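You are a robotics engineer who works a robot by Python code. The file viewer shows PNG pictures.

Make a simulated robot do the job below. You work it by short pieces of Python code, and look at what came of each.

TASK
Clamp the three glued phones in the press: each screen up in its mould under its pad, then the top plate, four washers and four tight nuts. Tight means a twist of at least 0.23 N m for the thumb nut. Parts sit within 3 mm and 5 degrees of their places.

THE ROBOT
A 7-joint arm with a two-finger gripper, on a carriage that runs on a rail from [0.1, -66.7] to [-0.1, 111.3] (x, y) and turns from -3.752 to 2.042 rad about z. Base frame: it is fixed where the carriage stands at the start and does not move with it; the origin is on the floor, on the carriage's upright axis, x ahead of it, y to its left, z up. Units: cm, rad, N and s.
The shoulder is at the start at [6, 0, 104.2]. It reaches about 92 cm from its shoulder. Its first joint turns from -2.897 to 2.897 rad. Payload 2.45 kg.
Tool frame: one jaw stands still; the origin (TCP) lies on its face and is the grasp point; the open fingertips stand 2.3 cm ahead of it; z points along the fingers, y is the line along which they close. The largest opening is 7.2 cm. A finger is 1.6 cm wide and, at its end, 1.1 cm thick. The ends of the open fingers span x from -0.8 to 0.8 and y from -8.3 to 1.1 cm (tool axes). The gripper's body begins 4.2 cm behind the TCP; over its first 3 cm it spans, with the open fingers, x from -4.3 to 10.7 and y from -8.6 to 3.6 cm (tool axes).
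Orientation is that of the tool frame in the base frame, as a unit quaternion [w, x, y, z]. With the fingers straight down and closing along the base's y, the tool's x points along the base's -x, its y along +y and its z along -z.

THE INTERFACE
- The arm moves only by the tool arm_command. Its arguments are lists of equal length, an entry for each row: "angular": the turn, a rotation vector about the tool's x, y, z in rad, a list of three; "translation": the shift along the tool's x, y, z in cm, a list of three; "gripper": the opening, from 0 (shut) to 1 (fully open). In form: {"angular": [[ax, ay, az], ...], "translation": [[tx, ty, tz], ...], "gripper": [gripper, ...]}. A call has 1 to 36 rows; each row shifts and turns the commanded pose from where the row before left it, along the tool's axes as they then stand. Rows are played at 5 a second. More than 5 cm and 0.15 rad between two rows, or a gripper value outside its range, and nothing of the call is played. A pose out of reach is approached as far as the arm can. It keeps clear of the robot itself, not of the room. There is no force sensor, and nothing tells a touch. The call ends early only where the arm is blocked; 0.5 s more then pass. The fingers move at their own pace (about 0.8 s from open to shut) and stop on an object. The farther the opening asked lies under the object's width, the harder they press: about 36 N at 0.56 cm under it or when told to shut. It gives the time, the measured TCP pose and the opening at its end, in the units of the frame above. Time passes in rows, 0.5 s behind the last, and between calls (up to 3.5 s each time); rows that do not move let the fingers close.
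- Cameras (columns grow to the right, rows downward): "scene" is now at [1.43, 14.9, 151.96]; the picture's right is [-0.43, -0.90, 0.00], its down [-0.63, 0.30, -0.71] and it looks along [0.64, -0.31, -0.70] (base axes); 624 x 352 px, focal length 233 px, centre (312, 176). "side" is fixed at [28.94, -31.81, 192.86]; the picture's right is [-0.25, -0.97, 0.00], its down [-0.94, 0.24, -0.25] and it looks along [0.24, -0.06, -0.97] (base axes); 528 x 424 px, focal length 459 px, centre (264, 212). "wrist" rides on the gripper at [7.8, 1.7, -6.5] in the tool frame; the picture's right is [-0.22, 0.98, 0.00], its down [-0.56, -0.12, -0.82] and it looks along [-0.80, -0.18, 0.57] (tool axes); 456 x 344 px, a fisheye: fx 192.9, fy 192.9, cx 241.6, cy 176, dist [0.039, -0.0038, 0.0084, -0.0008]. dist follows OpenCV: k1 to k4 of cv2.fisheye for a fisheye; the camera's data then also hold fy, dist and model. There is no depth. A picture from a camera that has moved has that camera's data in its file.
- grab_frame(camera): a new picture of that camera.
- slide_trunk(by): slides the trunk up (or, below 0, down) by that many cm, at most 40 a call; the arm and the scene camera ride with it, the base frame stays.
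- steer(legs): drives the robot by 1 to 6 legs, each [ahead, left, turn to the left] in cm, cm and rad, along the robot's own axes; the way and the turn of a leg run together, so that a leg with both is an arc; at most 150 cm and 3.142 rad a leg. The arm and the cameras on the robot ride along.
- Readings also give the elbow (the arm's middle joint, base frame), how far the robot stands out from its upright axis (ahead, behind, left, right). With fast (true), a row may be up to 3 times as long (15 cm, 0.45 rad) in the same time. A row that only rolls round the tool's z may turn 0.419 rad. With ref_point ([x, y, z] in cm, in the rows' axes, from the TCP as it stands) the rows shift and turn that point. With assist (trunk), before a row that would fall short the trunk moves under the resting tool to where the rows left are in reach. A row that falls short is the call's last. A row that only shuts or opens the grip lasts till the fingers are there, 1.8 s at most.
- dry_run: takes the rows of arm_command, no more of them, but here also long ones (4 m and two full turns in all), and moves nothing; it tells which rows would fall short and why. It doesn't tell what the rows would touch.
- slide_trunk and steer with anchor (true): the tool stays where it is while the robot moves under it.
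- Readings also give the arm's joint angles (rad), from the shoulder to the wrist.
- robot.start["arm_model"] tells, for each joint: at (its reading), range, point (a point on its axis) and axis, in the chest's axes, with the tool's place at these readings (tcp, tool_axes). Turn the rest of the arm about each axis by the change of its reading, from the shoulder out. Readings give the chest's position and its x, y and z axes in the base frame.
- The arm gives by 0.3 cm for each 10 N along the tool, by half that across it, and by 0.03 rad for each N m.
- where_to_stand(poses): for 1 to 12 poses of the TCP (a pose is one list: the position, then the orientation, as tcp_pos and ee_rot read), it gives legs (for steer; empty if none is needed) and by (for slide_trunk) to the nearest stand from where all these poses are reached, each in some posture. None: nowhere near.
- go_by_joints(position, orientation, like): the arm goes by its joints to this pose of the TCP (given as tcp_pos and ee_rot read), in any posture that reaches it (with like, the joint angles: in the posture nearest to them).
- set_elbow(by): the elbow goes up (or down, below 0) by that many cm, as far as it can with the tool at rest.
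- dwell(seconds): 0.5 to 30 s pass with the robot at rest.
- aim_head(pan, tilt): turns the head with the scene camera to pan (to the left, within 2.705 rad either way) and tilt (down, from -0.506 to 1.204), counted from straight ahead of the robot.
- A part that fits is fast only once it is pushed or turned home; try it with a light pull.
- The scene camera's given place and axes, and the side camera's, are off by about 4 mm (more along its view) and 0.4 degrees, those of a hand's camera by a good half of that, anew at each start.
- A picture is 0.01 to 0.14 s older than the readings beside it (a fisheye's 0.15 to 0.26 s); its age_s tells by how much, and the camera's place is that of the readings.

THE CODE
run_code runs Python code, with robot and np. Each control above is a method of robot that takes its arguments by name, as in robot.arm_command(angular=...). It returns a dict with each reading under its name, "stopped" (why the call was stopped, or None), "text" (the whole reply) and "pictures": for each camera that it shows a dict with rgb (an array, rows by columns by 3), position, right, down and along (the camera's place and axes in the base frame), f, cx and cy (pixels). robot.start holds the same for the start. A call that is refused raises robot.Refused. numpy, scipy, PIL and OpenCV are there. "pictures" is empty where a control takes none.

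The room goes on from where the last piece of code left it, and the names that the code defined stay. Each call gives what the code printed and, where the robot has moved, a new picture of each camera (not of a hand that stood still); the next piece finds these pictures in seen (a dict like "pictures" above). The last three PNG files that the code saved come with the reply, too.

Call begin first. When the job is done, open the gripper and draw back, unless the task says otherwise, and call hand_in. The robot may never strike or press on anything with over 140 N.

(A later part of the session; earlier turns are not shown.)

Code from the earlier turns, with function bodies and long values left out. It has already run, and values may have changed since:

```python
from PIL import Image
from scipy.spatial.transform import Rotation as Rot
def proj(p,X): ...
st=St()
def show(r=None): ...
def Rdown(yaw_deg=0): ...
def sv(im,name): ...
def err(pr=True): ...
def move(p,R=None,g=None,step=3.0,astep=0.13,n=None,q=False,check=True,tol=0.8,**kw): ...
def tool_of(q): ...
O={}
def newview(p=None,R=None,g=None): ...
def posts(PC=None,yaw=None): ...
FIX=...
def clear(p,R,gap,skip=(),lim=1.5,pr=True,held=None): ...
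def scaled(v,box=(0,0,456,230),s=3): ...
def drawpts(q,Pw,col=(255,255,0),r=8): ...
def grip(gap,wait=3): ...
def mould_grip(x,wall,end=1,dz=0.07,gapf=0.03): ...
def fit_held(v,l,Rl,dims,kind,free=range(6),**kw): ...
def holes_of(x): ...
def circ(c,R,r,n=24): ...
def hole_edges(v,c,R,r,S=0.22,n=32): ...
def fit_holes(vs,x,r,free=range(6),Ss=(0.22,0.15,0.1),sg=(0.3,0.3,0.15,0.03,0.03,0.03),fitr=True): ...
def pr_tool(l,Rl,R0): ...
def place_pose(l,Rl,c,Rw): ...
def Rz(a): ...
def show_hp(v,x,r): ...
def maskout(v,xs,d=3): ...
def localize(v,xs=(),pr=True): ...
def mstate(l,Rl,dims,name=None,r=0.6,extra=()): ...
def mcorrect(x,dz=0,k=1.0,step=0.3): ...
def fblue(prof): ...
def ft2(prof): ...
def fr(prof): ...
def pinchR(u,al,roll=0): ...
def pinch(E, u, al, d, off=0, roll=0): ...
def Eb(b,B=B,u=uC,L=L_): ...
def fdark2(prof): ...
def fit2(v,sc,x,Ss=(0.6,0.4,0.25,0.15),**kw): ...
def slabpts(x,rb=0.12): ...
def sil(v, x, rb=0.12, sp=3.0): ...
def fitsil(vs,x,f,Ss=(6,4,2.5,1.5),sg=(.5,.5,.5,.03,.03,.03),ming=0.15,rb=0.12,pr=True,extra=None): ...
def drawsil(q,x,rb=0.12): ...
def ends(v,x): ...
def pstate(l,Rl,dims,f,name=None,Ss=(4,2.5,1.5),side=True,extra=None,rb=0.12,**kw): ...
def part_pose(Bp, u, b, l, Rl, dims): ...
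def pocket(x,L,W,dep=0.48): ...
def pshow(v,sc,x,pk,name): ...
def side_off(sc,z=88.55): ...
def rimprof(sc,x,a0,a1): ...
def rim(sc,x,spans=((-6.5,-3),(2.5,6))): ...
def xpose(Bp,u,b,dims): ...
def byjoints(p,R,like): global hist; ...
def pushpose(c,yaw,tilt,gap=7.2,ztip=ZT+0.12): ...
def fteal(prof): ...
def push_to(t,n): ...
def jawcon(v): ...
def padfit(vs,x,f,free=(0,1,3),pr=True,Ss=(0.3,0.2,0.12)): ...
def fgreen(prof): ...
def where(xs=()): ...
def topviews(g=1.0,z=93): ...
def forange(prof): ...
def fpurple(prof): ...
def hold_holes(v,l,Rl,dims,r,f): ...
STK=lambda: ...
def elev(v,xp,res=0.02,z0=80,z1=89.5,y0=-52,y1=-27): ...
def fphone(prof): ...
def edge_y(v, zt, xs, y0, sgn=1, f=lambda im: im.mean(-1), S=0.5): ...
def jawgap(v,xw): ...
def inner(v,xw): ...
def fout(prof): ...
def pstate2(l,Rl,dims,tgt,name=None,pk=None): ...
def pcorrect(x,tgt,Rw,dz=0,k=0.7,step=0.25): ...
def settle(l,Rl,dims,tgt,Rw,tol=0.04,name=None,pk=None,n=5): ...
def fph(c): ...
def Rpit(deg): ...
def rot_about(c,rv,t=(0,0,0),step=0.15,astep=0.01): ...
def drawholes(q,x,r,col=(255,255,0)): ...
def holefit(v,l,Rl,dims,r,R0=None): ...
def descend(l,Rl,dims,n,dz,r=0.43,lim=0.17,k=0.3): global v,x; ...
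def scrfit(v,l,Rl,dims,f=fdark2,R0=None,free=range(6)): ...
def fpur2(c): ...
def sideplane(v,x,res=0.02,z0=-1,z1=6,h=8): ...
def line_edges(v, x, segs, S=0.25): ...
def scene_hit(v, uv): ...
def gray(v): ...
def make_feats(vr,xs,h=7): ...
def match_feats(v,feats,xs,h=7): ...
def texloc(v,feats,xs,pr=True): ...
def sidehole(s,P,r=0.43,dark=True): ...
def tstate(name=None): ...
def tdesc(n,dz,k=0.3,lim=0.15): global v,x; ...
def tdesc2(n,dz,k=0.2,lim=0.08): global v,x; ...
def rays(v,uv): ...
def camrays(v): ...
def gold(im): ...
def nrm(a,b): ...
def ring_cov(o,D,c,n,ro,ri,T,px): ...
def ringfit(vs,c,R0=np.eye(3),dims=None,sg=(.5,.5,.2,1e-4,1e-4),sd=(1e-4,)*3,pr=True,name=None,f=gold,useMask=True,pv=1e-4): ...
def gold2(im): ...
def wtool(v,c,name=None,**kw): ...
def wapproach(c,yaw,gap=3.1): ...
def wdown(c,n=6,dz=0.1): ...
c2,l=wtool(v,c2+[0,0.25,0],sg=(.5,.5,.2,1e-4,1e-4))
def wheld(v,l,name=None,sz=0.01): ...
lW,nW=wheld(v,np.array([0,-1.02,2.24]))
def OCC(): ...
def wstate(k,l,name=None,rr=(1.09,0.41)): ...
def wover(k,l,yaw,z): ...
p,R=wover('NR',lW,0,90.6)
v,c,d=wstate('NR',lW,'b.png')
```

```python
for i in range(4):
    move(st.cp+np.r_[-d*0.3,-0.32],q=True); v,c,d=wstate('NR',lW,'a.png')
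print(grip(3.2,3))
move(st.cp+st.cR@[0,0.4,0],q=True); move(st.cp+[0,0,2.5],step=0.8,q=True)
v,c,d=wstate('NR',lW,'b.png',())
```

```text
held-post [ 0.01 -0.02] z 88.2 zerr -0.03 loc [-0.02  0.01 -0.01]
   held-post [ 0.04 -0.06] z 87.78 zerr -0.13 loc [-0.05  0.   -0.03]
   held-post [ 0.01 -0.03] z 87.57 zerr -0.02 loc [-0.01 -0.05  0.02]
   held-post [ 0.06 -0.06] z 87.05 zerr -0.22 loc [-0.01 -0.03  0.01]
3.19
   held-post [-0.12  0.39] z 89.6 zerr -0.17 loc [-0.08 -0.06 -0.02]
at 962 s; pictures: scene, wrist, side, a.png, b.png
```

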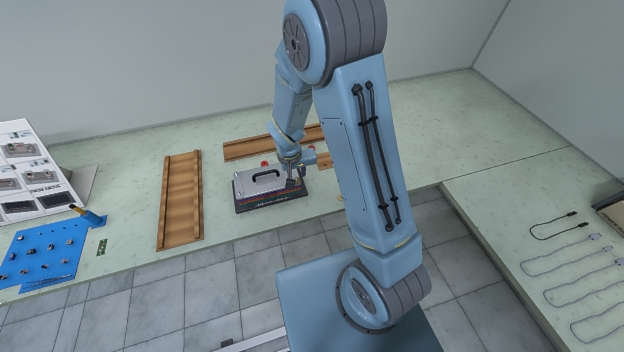

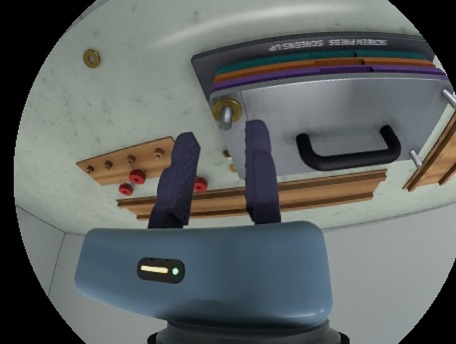

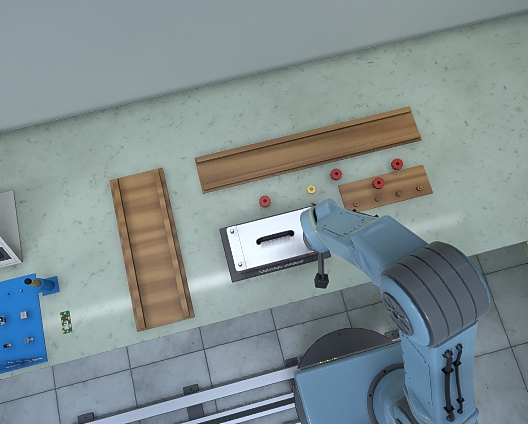

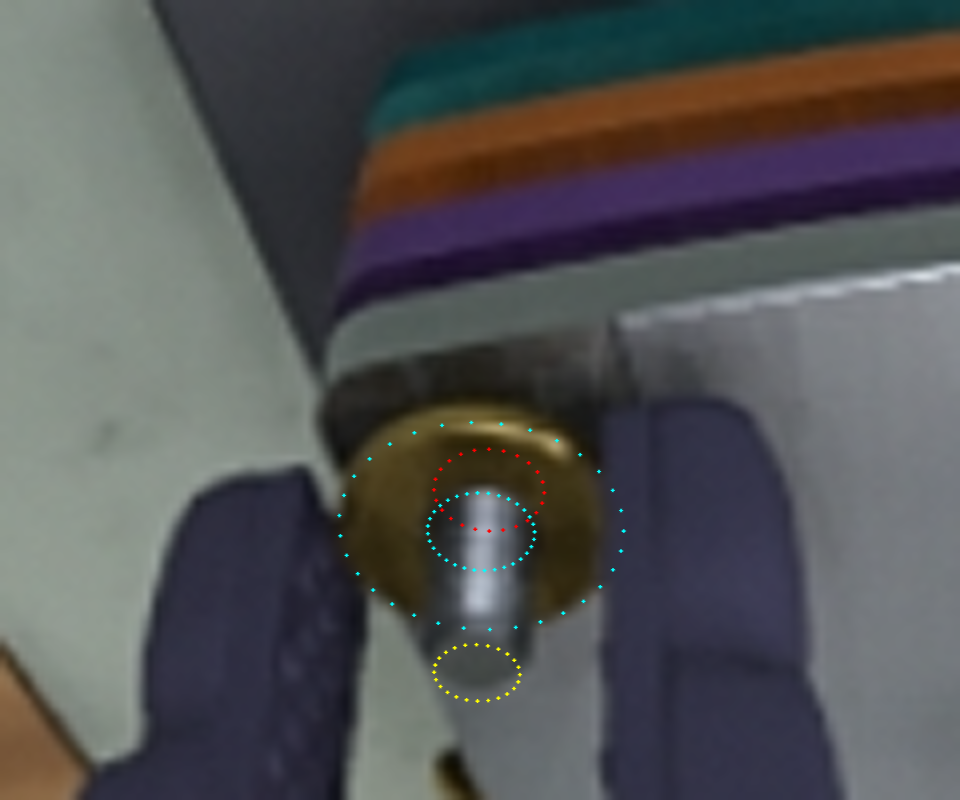

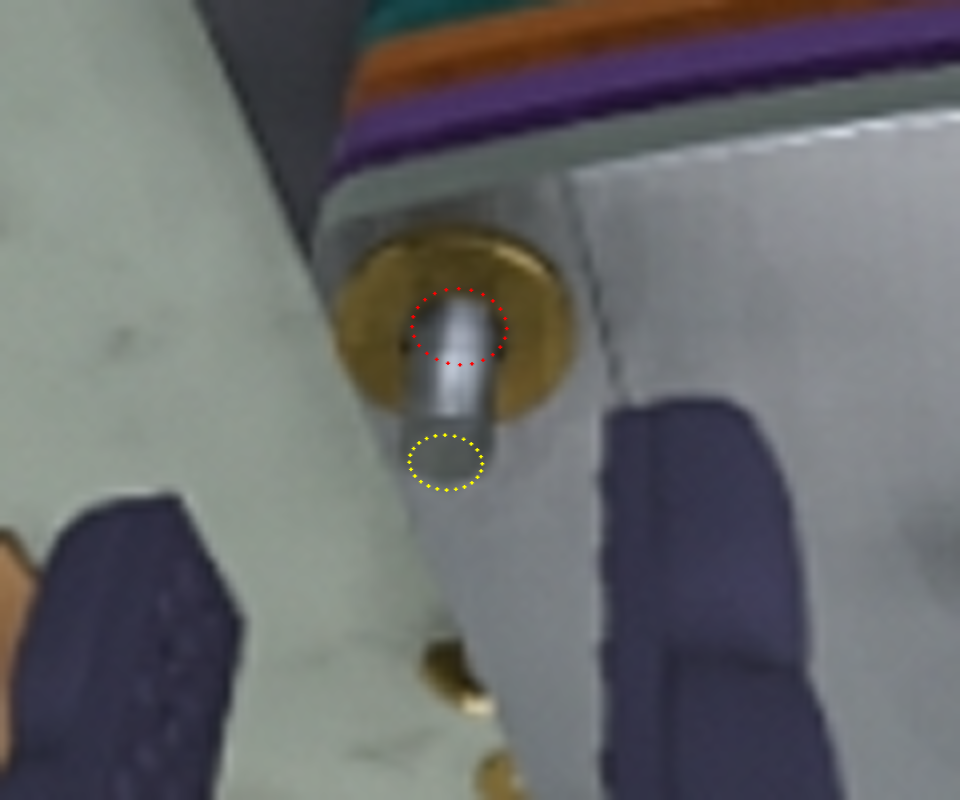

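```python
def wpick(c,yaw):
    c=wapproach(np.array(c,float),yaw)
    prev=None
    for i in range(8):
        move(st.cp+[0,0,-0.1],q=True); v=newview(); c2,l=wtool(v,c,sg=(.5,.5,.02,1e-4,1e-4)); u=proj(v,c2[None])[0]
        print('cmd',st.cp[2].round(2),'z',tool_of(v)[0][2].round(2),'l',l.round(2),'uv',u.round(2))
        if prev is not None and u[1]-prev[1]<0.2 and tool_of(v)[0][2]-st.cp[2]>-0.06 and tool_of(v)[0][2]<82.5: break
        prev=u
    print(grip(2.45,2),grip(1.8,4))
    move(st.cp+[0,0,3],step=0.5,q=True)
    v=newview(); return wheld(v,np.array([l[0],-1.02,2.24]),'a.png')
move(st.cp+[0,0,4],q=True); move([39,-60,94],Rdown(0),q=True)
lW,nW=wpick([37.13,-62.71,80.07],0)
```

```text
clear: [(-0.05, 'fix', 'table'), (-0.05, 'mov', 'table')]
[-0.04 -1.52  2.59]
cmd 82.65 z 82.64 l [-0.01 -1.32  2.52] uv [224.8  133.01]
cmd 82.55 z 82.46 l [-0.01 -1.33  2.33] uv [224.61 135.14]
cmd 82.45 z 82.33 l [ 0.   -1.32  2.21] uv [224.58 136.26]
cmd 82.35 z 82.32 l [ 0.01 -1.31  2.2 ] uv [224.57 136.31]
2.47 2.06
   held [-0.07 -1.02  2.24] n [-0.    0.01 -1.  ] gap 2.06
at 975 s; pictures: scene, wrist, side, a.png
```

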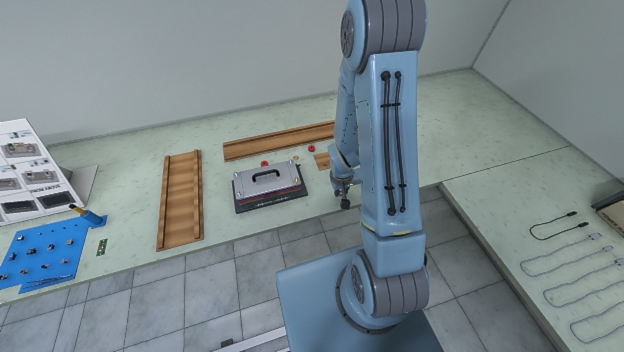

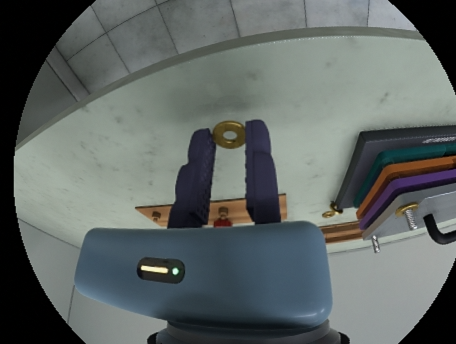

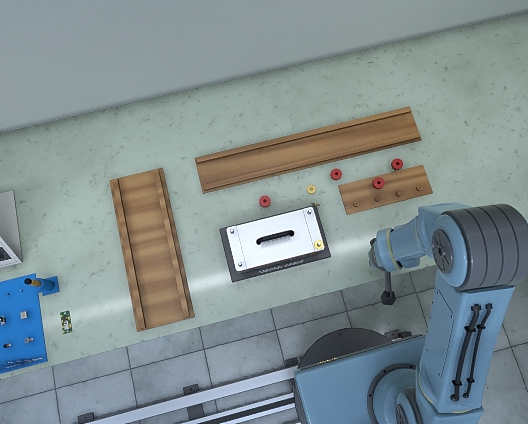

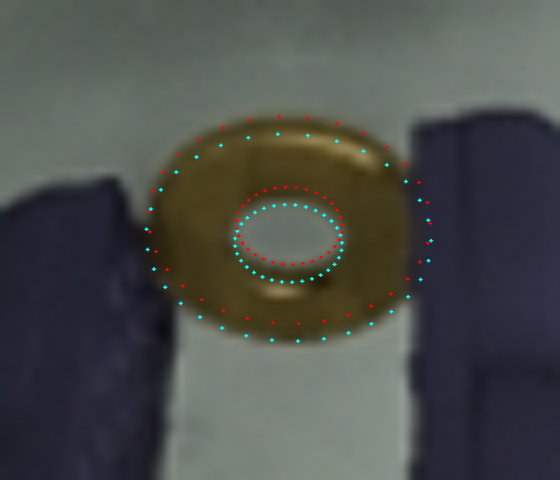

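```python
def wstart(k,l,yaw=0):
    p,R=wover(k,l,yaw,90.6)
    move(np.r_[st.cp[:2],95],q=True); move(np.r_[p[:2],95],R,q=True); move(p,R,step=1,q=True)
    v,c,d=wstate(k,l,'a.png')
    move(st.cp+np.r_[-d*0.8,-(c[2]-89.15)],step=0.6,q=True); v,c,d=wstate(k,l)
    for i in range(4):
        if np.linalg.norm(d)<0.055: break
        move(st.cp+np.r_[-d*0.6,0],q=True); v,c,d=wstate(k,l)
    for i in range(4):
        move(st.cp+np.r_[-d*0.4,-0.2],q=True); v,c,d=wstate(k,l,'b.png')
        if c[2]<88.55: break
    return v,c,d
def wfinish(k,l,c,d):
    for i in range(7):
        if c[2]<87.3: break
        move(st.cp+np.r_[-d*0.3,-min(0.32,c[2]-87.15)],q=True); v,c,d=wstate(k,l,'a.png')
    print(grip(3.2,3))
    move(st.cp+st.cR@[0,0.4,0],q=True); move(st.cp+[0,0,2.5],step=0.8,q=True)
    v,c,d=wstate(k,l,'b.png',())
v,c,d=wstart('NL',lW)
```

```text
held-post [ 0.05 -0.05] z 90.61 zerr 0.01 loc [-0.07 -0.11  0.01]
   held-post [0.03 0.1 ] z 89.02 zerr -0.12 loc [-0.07 -0.14 -0.01]
   held-post [-0.    0.01] z 89.02 zerr -0.12 loc [-0.02  0.03  0.05]
   held-post [-0.01  0.01] z 88.82 zerr -0.12 loc [ 0.03 -0.02  0.06]
   held-post [-0.    0.01] z 88.61 zerr -0.12 loc [-0.1  -0.06 -0.03]
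   held-post [ 0.04 -0.01] z 88.46 zerr -0.08 loc [ 0.02 -0.07  0.06]
at 986 s; pictures: scene, wrist, side, a.png, b.png
```

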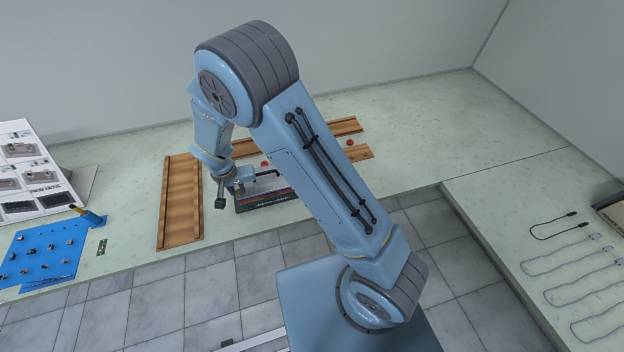

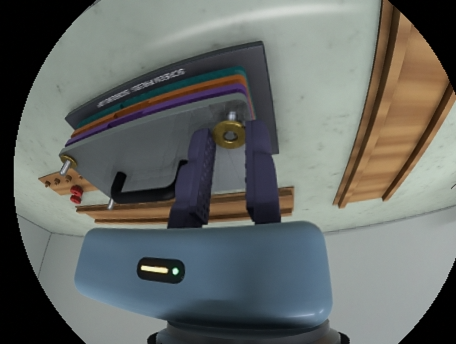

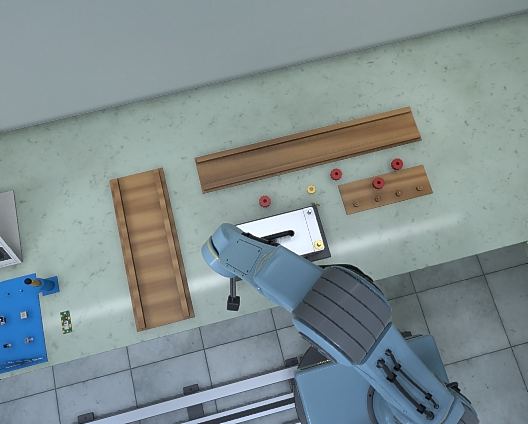

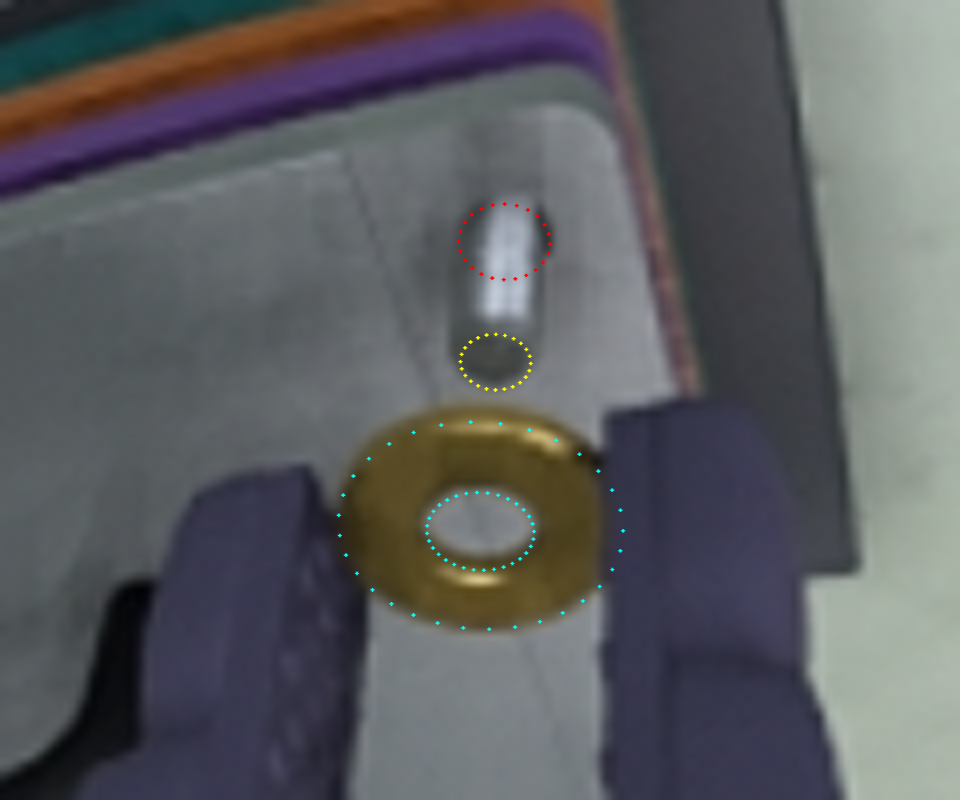

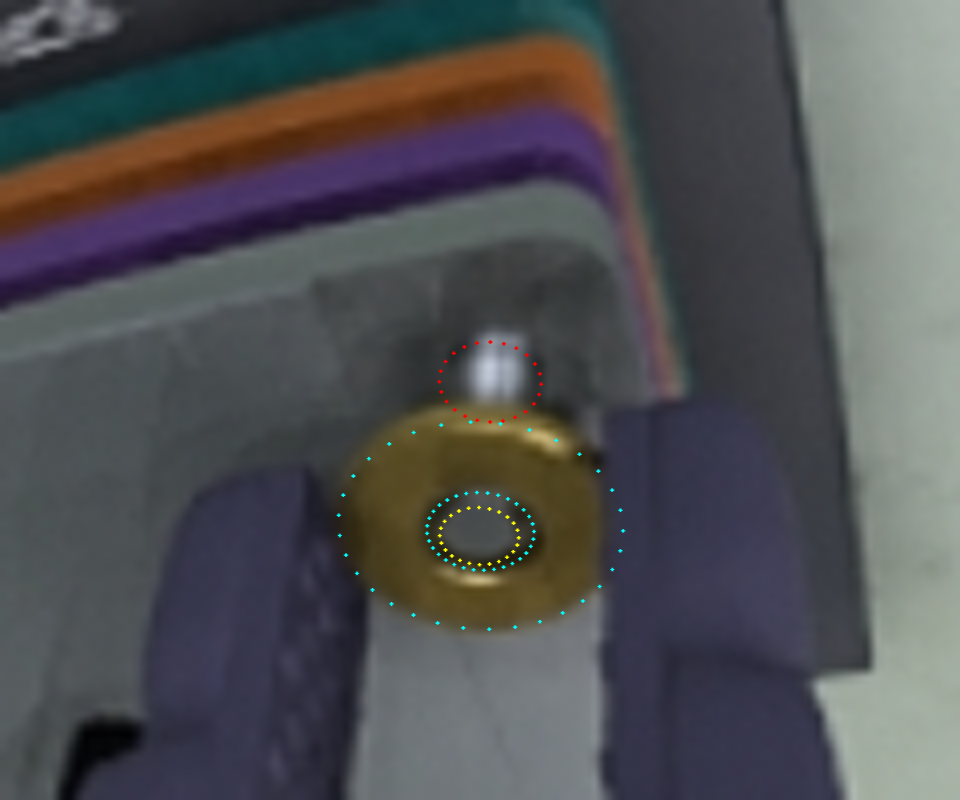

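```python
wfinish('NL',lW,c,d)
move(st.cp+[0,0,4],q=True)
print(O['base'])
for k in ('padO','padP','phA','phB'): print(k,O[k][:3])
for yaw in (60,75,90,105,120,140,-120,-150,180):
    R=Rdown(yaw); p=np.r_[59.19,-52.26,82.32]+R[:,1]*1.4; o=clear(p,R,3.1,lim=2.5,pr=False); print(yaw,[e for e in o if e[2]!='table'][:4])
```

```text
held-post [ 0.04 -0.01] z 88.21 zerr -0.0 loc [-0.06 -0.02 -0.03]
   held-post [ 0.04 -0.01] z 87.79 zerr -0.1 loc [-0.14 -0.03 -0.02]
   held-post [ 0.03 -0.01] z 87.49 zerr -0.09 loc [-0.05 -0.01 -0.05]
   held-post [ 0.05 -0.01] z 87.17 zerr -0.09 loc [-0.07 -0.    0.04]
3.15
   held-post [0.02 0.35] z 89.6 zerr -0.16 loc [-0.11 -0.01 -0.01]
[ 47.97 -39.63  81.16   1.57   0.     0.    24.99  13.58   1.18   0.1 ]
padO [ 48.08 -39.58  84.4 ]
padP [ 47.97 -39.73  85.85]
phA [ 48.09 -39.58  85.36]
phB [ 48.   -39.63  83.88]
60 [(0.53, 'fix', 'w4'), (1.8, 'fix', 'base'), (2.06, 'body', 'top'), (2.46, 'body', 'mP')]
75 [(0.31, 'fix', 'w4'), (1.78, 'fix', 'base'), (2.08, 'body', 'top'), (2.47, 'body', 'mP')]
90 [(0.44, 'fix', 'w4'), (1.66, 'body', 'top'), (1.87, 'fix', 'base'), (2.12, 'body', 'mP')]
105 [(0.34, 'fix', 'w4'), (1.74, 'fix', 'base'), (1.82, 'body', 'top'), (1.98, 'box', 'top')]
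120 [(0.43, 'fix', 'w4'), (1.38, 'box', 'top'), (1.96, 'fix', 'base'), (2.18, 'box', 'postFR')]
140 [(1.13, 'fix', 'w4'), (1.92, 'box', 'top')]
-120 [(-0.18, 'body', 'top'), (0.38, 'mov', 'w4'), (0.58, 'body', 'postFR'), (1.29, 'body', 'mP')]
-150 [(0.56, 'body', 'top'), (1.41, 'body', 'mP'), (1.69, 'mov', 'w4'), (2.05, 'body', 'postFR')]
180 [(2.4, 'fix', 'w4')]
at 994 s; pictures: scene, wrist, side, a.png, b.png
```

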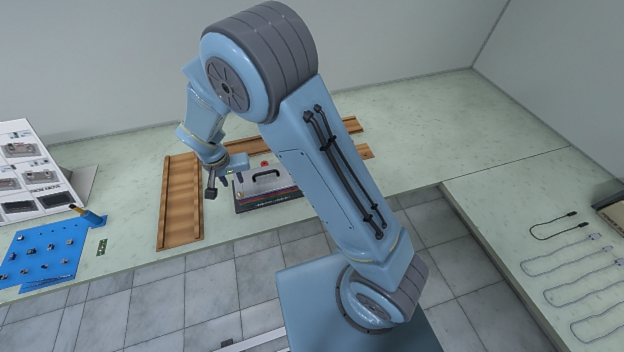

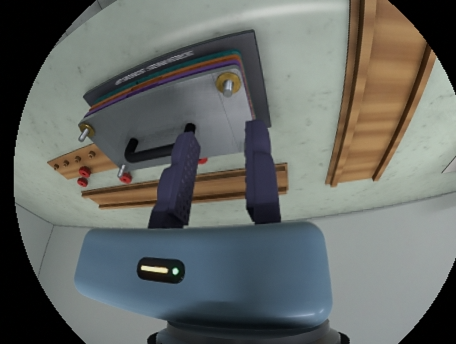

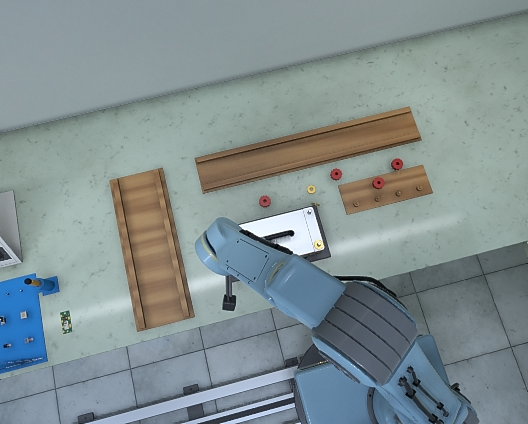

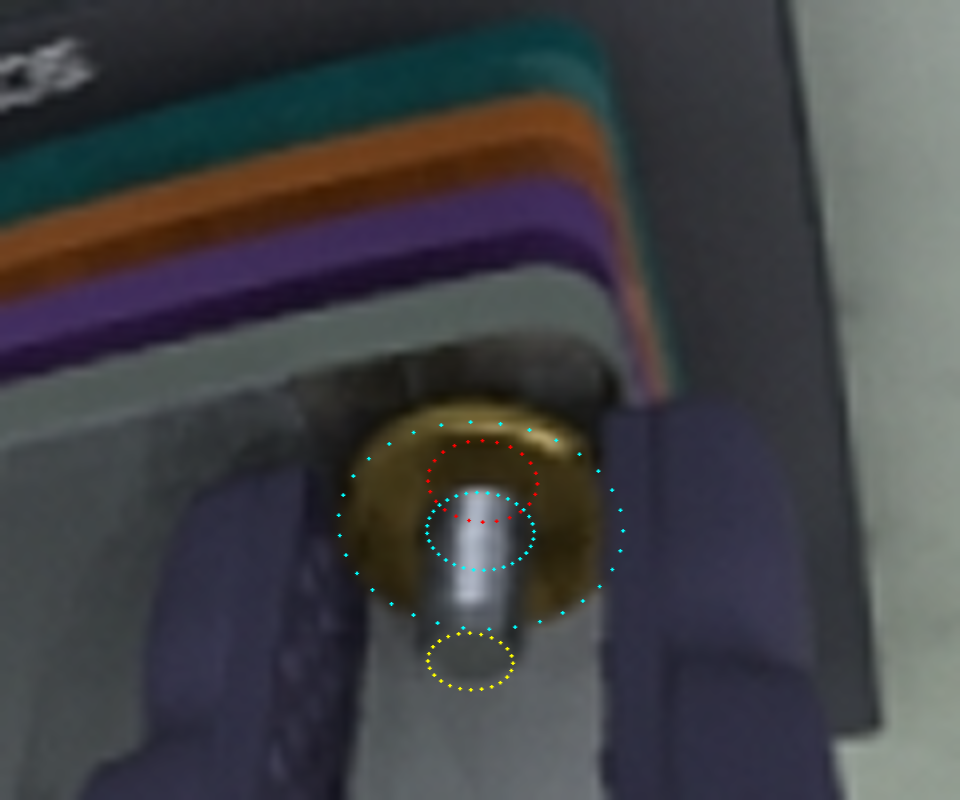

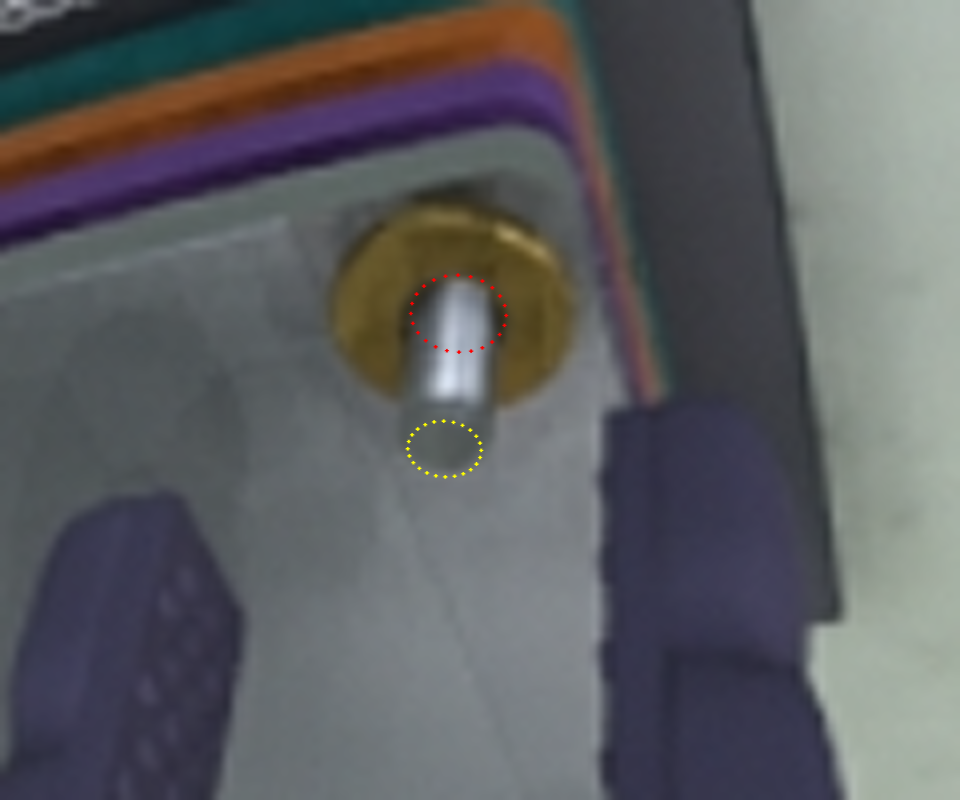

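```python
move([58,-50,96],Rdown(70),q=True)
v4=[]
for p,yaw in (([58,-55,90],70),([59,-54,88],105),([58.5,-53.3,87],140)):
    clear(np.array(p,float),Rdown(yaw),3.2,lim=2); v4.append(localize(newview(p,Rdown(yaw)),OCC())); print(st.r['joints'] if 'joints' in st.r else [k for k in st.r if 'joint' in k])
ims=[]
for v in v4:
    u=proj(v,np.array([[55.1,-52.4,81]]))[0].astype(int); ims.append(scaled(v,(u[0]-35,u[1]-35,u[0]+35,u[1]+35),6)['rgb'])
sv(np.hstack(ims),'b.png')
c3,_,_=ringfit(v4,[59.19,-52.26,80.07],f=gold2,name='a.png',pv=0.02); show(st.r)
```

```text
clear: []
   loc shift [-0.01 -0.01 -0.09] [ 0.06 -0.06 -0.08]
['joint angles']
clear: []
   loc shift [-0.06  0.04 -0.04] [ 0.02 -0.03 -0.04]
['joint angles']
clear: []
   loc shift [-0.1   0.04  0.01] [ 0.04 -0.11  0.08]
['joint angles']
   ring c [ 59.17 -52.08  79.81] n [0. 0. 1.] dims [1.09 0.41 0.2 ] rms 0.34
t 1001.9 tcp [58.54, -53.36, 86.81] z [-0.004, 0.001, -1.0] y [-0.646, -0.763, 0.001] gap 3.15 J [0.29, 0.866, 0.531, 1.763, -0.852, 0.808, -2.04] stop None
at 1002 s; pictures: scene, wrist, side, b.png, a.png
```

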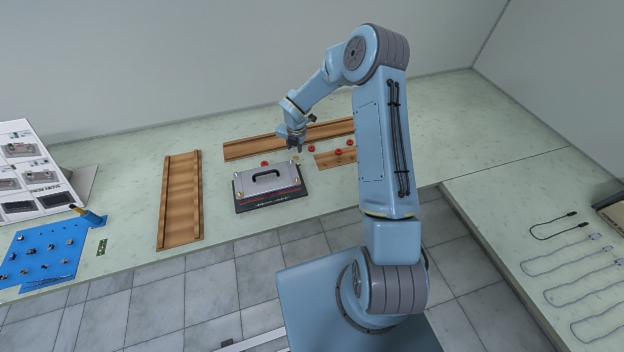

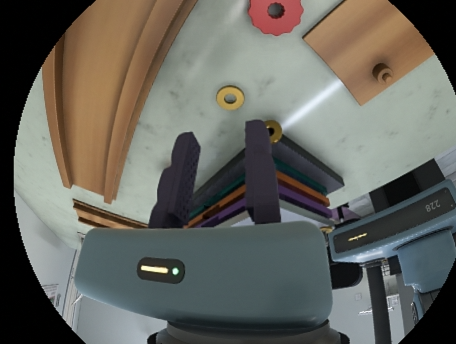

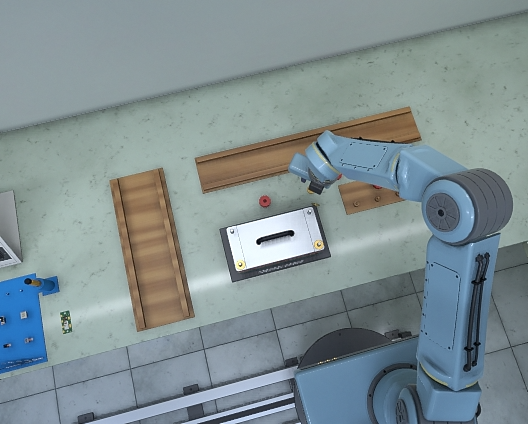

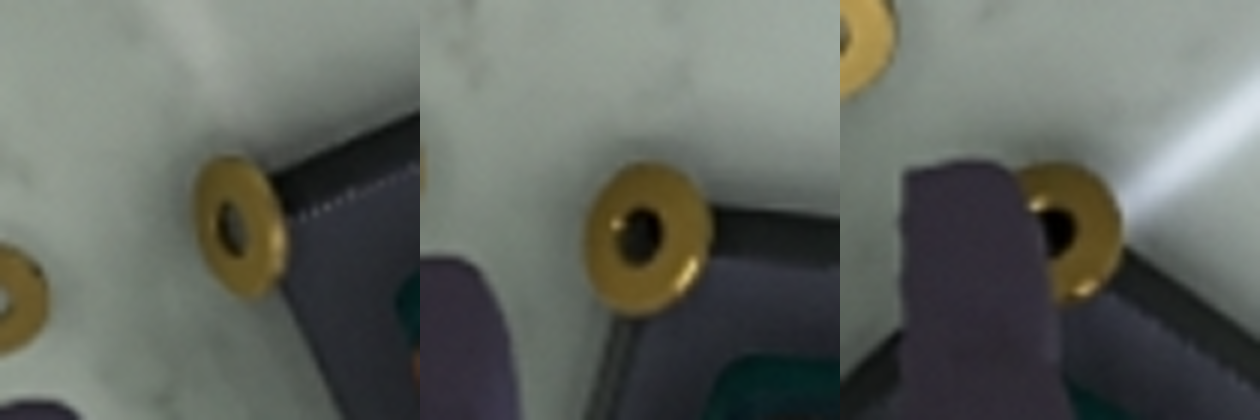

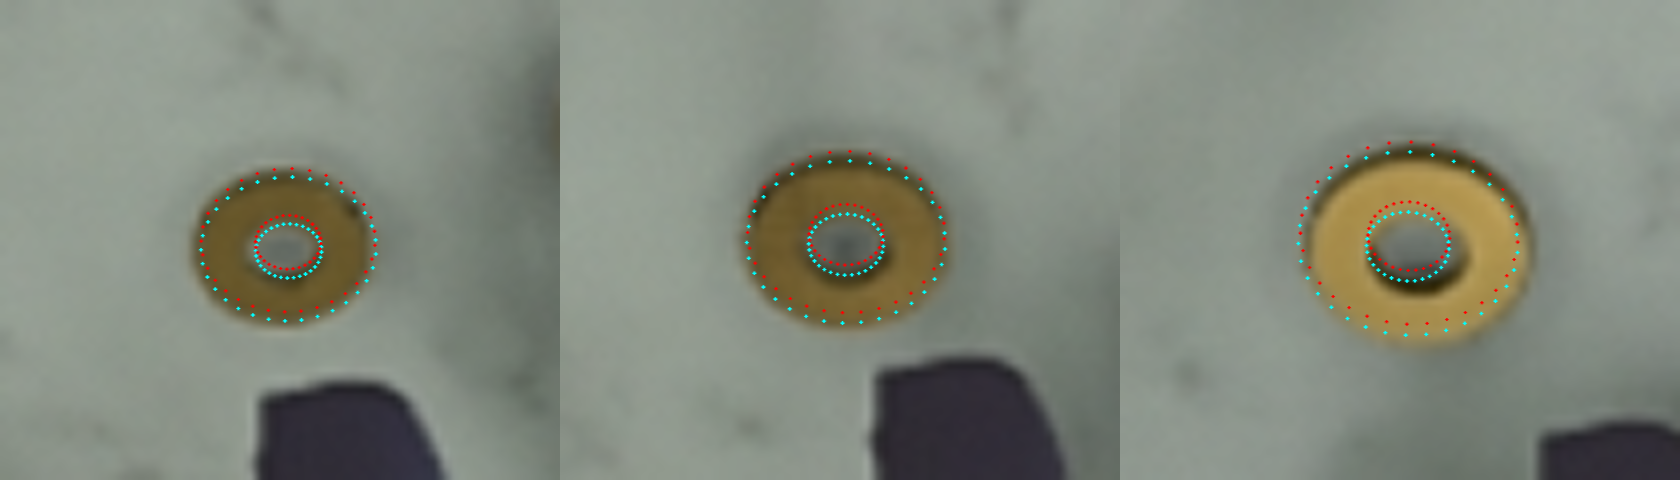

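```python
lW,nW=wpick([59.2,-52.25,80.07],140)
```

```text
clear: [(-0.05, 'fix', 'table'), (-0.05, 'mov', 'table')]
[-0.11 -1.43  2.71]
cmd 82.65 z 82.48 l [-0.   -1.39  2.55] uv [223.85 132.77]
cmd 82.55 z 82.38 l [ 0.02 -1.39  2.44] uv [223.62 133.77]
cmd 82.45 z 82.38 l [ 0.01 -1.39  2.44] uv [223.62 133.79]
cmd 82.35 z 82.38 l [ 0.02 -1.39  2.44] uv [223.62 133.78]
2.49 2.09
   held [ 0.1  -0.99  2.24] n [-0.09 -0.03 -0.99] gap 2.09
at 1013 s; pictures: scene, wrist, side, a.png
```

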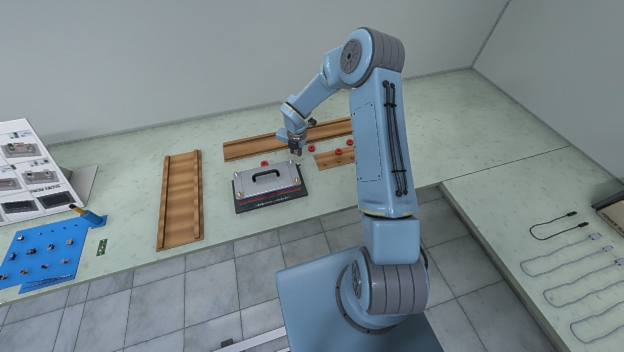

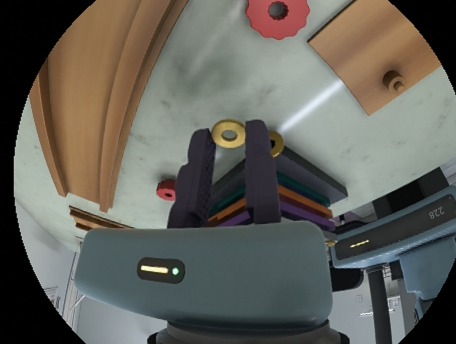

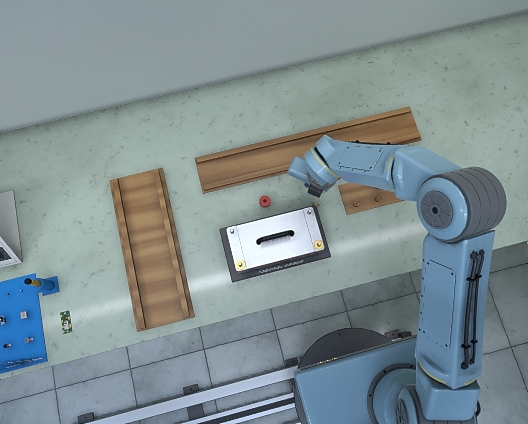

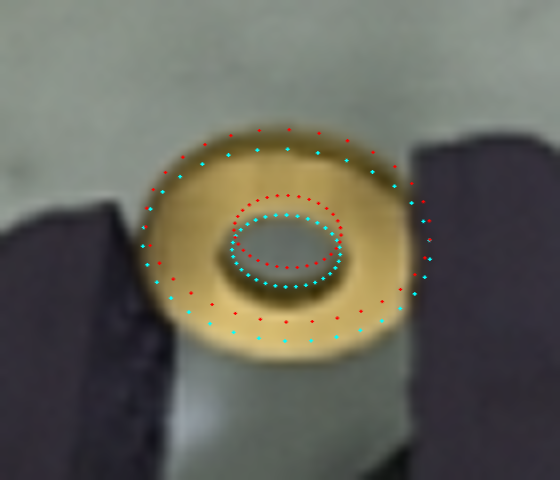

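```python
move(np.r_[st.cp[:2],95],q=True); move([56,-40,95],Rdown(60),q=True)
v=newview([56,-18,95],Rdown(0)); lW,nW=wheld(v,np.array([0,-1.02,2.24]),'a.png'); show(st.r)
```

```text
held [ 0.03 -1.01  2.24] n [-0.03  0.01 -1.  ] gap 2.09
t 1019.3 tcp [56.19, -17.92, 94.85] z [-0.006, -0.002, -1.0] y [-0.002, 1.0, -0.002] gap 2.09 J [-0.639, 0.899, 0.028, 1.211, -0.356, 1.216, 0.344] stop None
at 1019 s; pictures: scene, wrist, side, a.png
```

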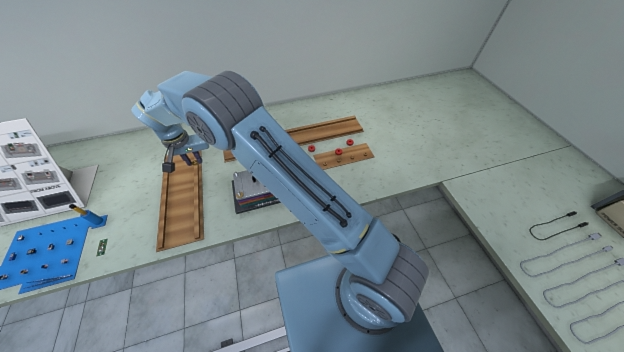

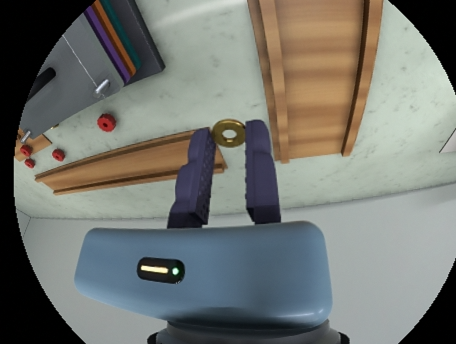

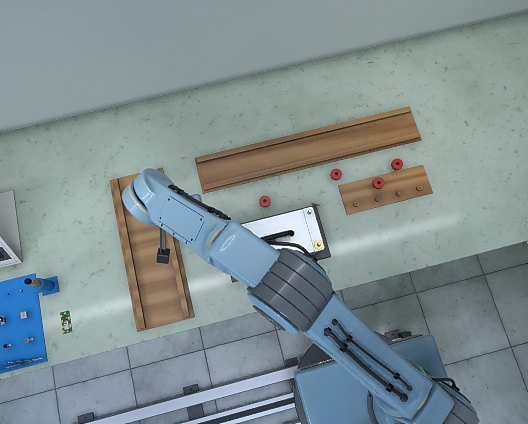

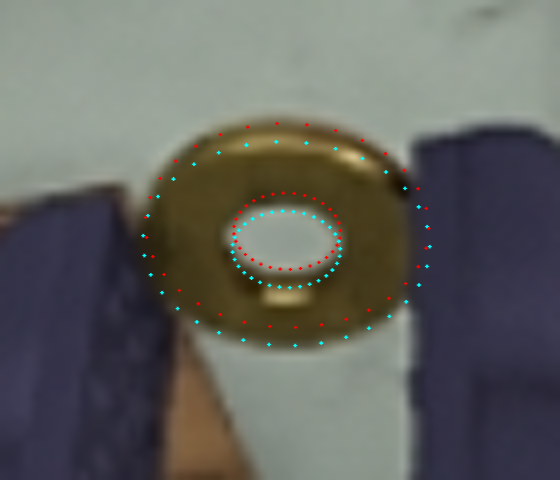

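```python
p,R=wover('FL',lW,0,90.6)
move(np.r_[p[:2],95],R,q=True); move(p,R,step=1,q=True)
v,c,d=wstate('FL',lW,'a.png')
move(st.cp+np.r_[-d*0.8,-(c[2]-89.15)],step=0.6,q=True); v,c,d=wstate('FL',lW,'b.png')
```

```text
held-post [ 0.24 -0.1 ] z 90.35 zerr -0.25 loc [ 0.05 -0.08  0.04]
   held-post [0.1  0.07] z 89.24 zerr -0.16 loc [0.   0.04 0.01]
at 1024 s; pictures: scene, wrist, side, a.png, b.png
```

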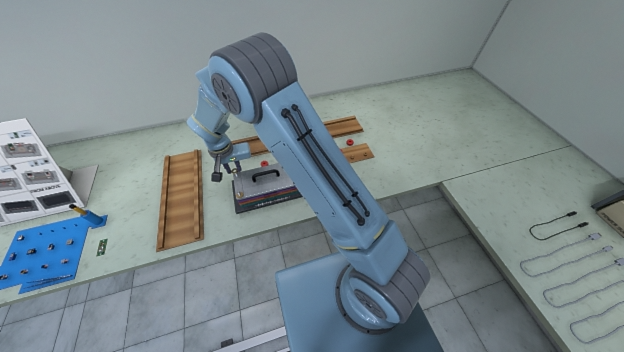

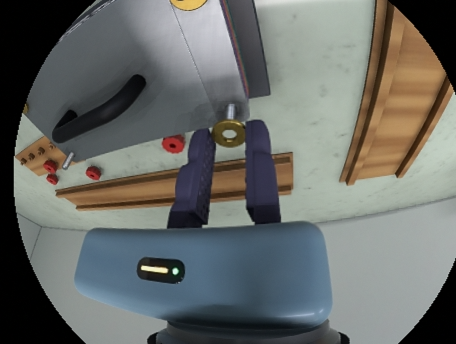

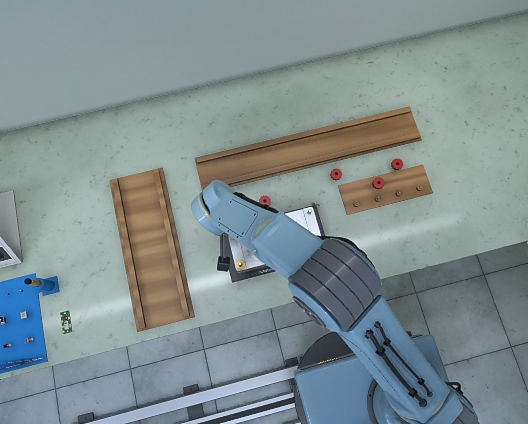

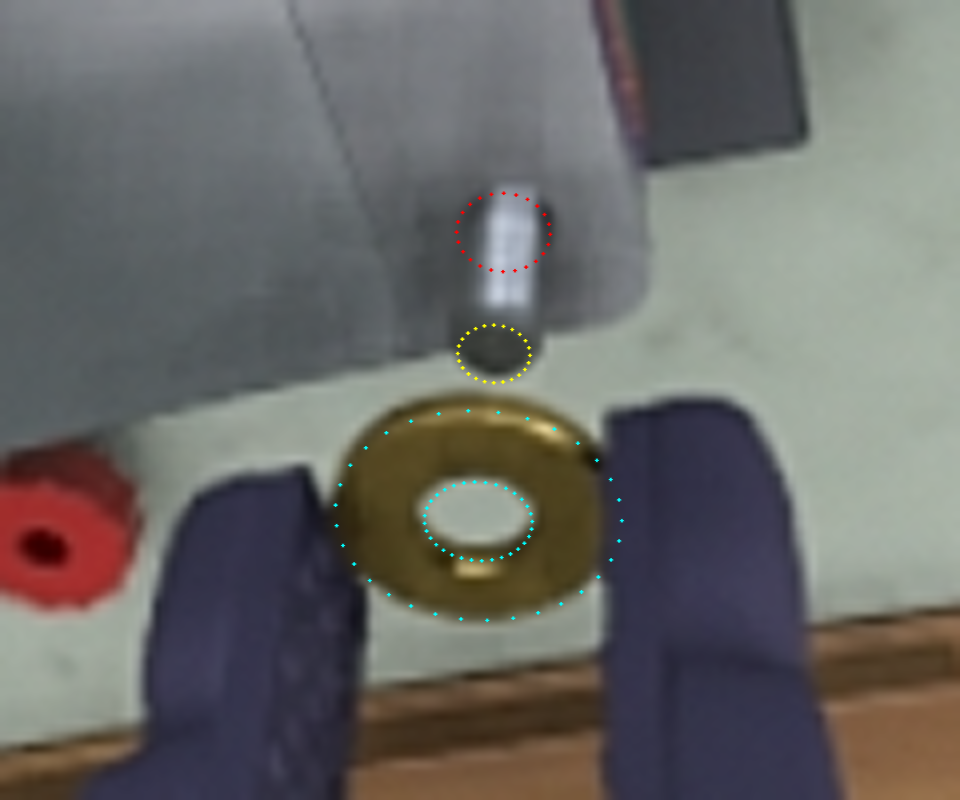

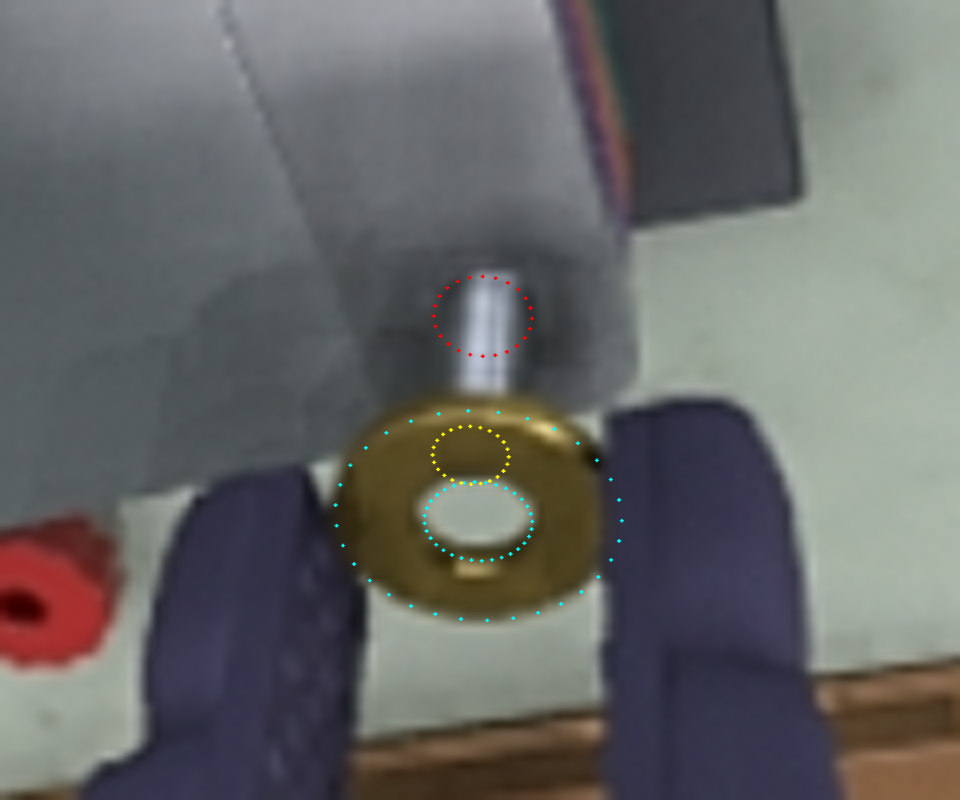

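```python
def wstart2(k,l,c,d):
    for i in range(4):
        if np.linalg.norm(d)<0.055: break
        move(st.cp+np.r_[-d*0.6,0],q=True); v,c,d=wstate(k,l)
    for i in range(5):
        move(st.cp+np.r_[-d*0.4,-0.2],q=True); v,c,d=wstate(k,l,'b.png')
        if c[2]<88.55: break
    return v,c,d
v,c,d=wstart2('FL',lW,c,d)
```

```text
held-post [-0.03  0.12] z 89.28 zerr -0.12 loc [-0.06  0.04 -0.05]
   held-post [-0.06 -0.04] z 89.24 zerr -0.16 loc [ 0.01 -0.02  0.02]
   held-post [-0.06 -0.04] z 89.24 zerr -0.16 loc [ 0.02 -0.02  0.02]
   held-post [0.11 0.04] z 89.16 zerr -0.24 loc [-0.04  0.06 -0.03]
   held-post [ 0.07 -0.01] z 89.05 zerr -0.16 loc [-0.05  0.01 -0.03]
   held-post [-0.08 -0.08] z 88.88 zerr -0.13 loc [-0.01 -0.06 -0.01]
   held-post [-0.    0.01] z 88.61 zerr -0.19 loc [-0.05  0.03 -0.04]
   held-post [ 0.01 -0.01] z 88.45 zerr -0.15 loc [-0.07  0.   -0.06]
at 1031 s; pictures: scene, wrist, side, b.png
```

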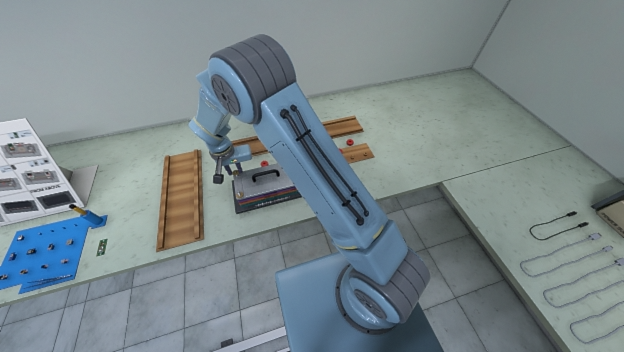

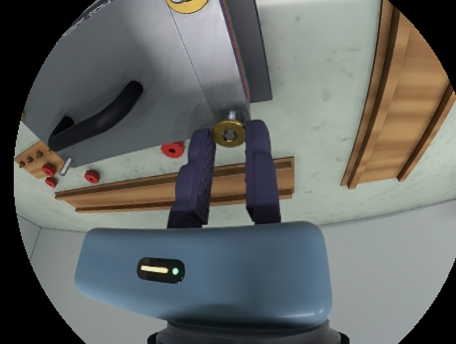

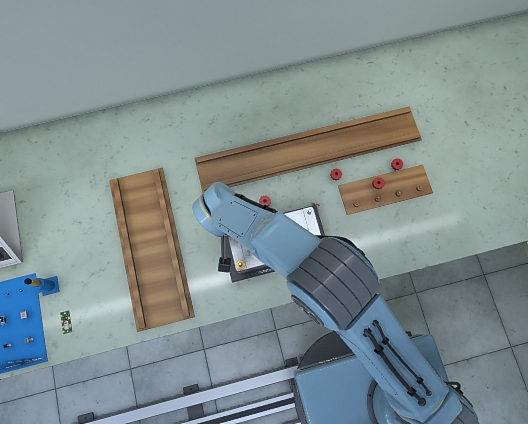

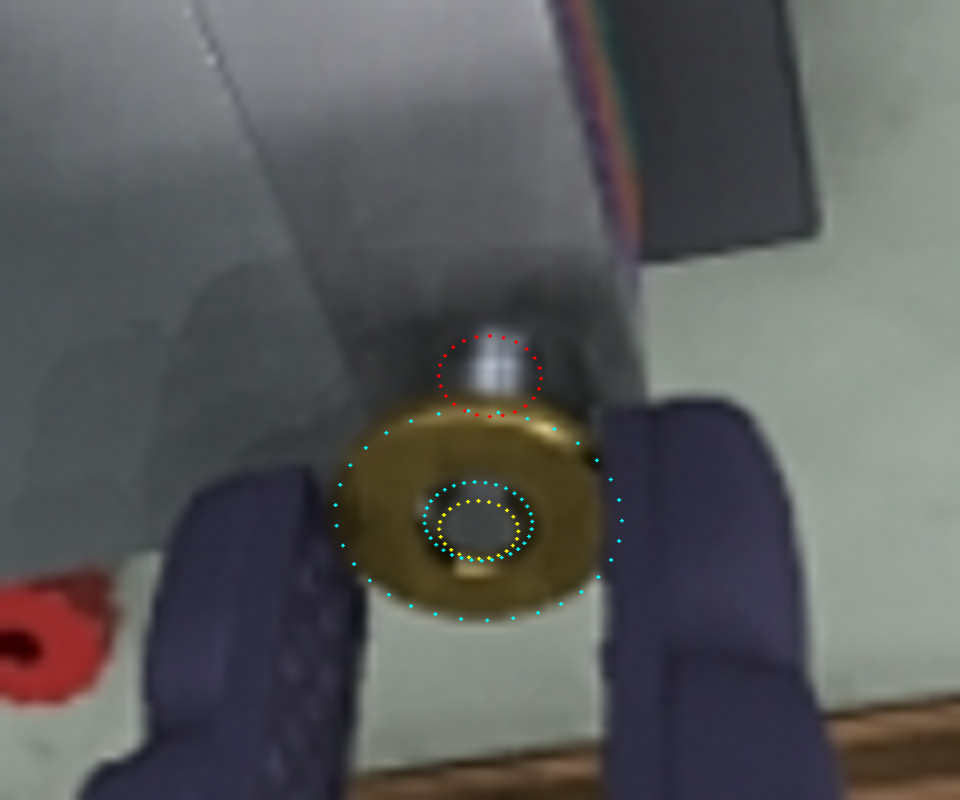

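```python
wfinish('FL',lW,c,d)
move(st.cp+[0,0,4],q=True); move([58,-45,96],Rdown(40),q=True)
for p,yaw in (([57,-56,89],40),([60,-52,87],120),([56,-57,87],90)):
    o=clear(np.array(p,float),Rdown(yaw),3.2,lim=2); assert not o or o[0][0]>1
    move(np.r_[p[:2],92],Rdown(yaw),q=True); v4.append(localize(newview(p,Rdown(yaw)),OCC())); move(np.r_[p[:2],92],q=True)
n0=np.array([np.cos(-0.6)*0.9,np.sin(-0.6)*0.9,0.44]); R0=Rot.align_vectors([n0],[[0,0,1]])[0].as_matrix()
c4,n4,_=ringfit(v4,[55.2,-52.45,81.0],R0=R0,sg=(.5,.5,.5,.5,.5),dims=[1.09,0.43,0.22],name='c.png',pv=0.02)
im=np.array(Image.open('c.png')); sv(np.vstack([im[:,:1680],im[:,1680:]]),'c.png')
print(np.degrees(np.arctan2(n4[1],n4[0])),np.degrees(np.arccos(n4[2])))
```

```text
held-post [ 0.01 -0.01] z 88.18 zerr -0.1 loc [0.02 0.01 0.03]
   held-post [0.01 0.  ] z 87.87 zerr -0.1 loc [-0.01 -0.    0.  ]
   held-post [ 0.01 -0.01] z 87.58 zerr -0.06 loc [-0.05 -0.06 -0.04]
   held-post [-0.01 -0.01] z 87.28 zerr -0.04 loc [0.01 0.01 0.02]
3.16
   held-post [-0.01  0.38] z 89.69 zerr -0.13 loc [0.03 0.05 0.03]
clear: []
   loc shift [ 0.04 -0.01  0.01] [ 0. -0.  0.]
clear: []
   loc shift [-0.03  0.06 -0.05] [ 0.04 -0.06  0.01]
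clear: []
   loc shift [-0.04 -0.04  0.02] [-0.01 -0.03  0.02]
   ring c [ 54.96 -52.02  80.94] n [ 0.81 -0.45  0.37] dims [1.09 0.43 0.22] rms 0.4
-29.218035039757492 68.4665833593736
at 1052 s; pictures: scene, wrist, side, a.png, b.png, c.png
```

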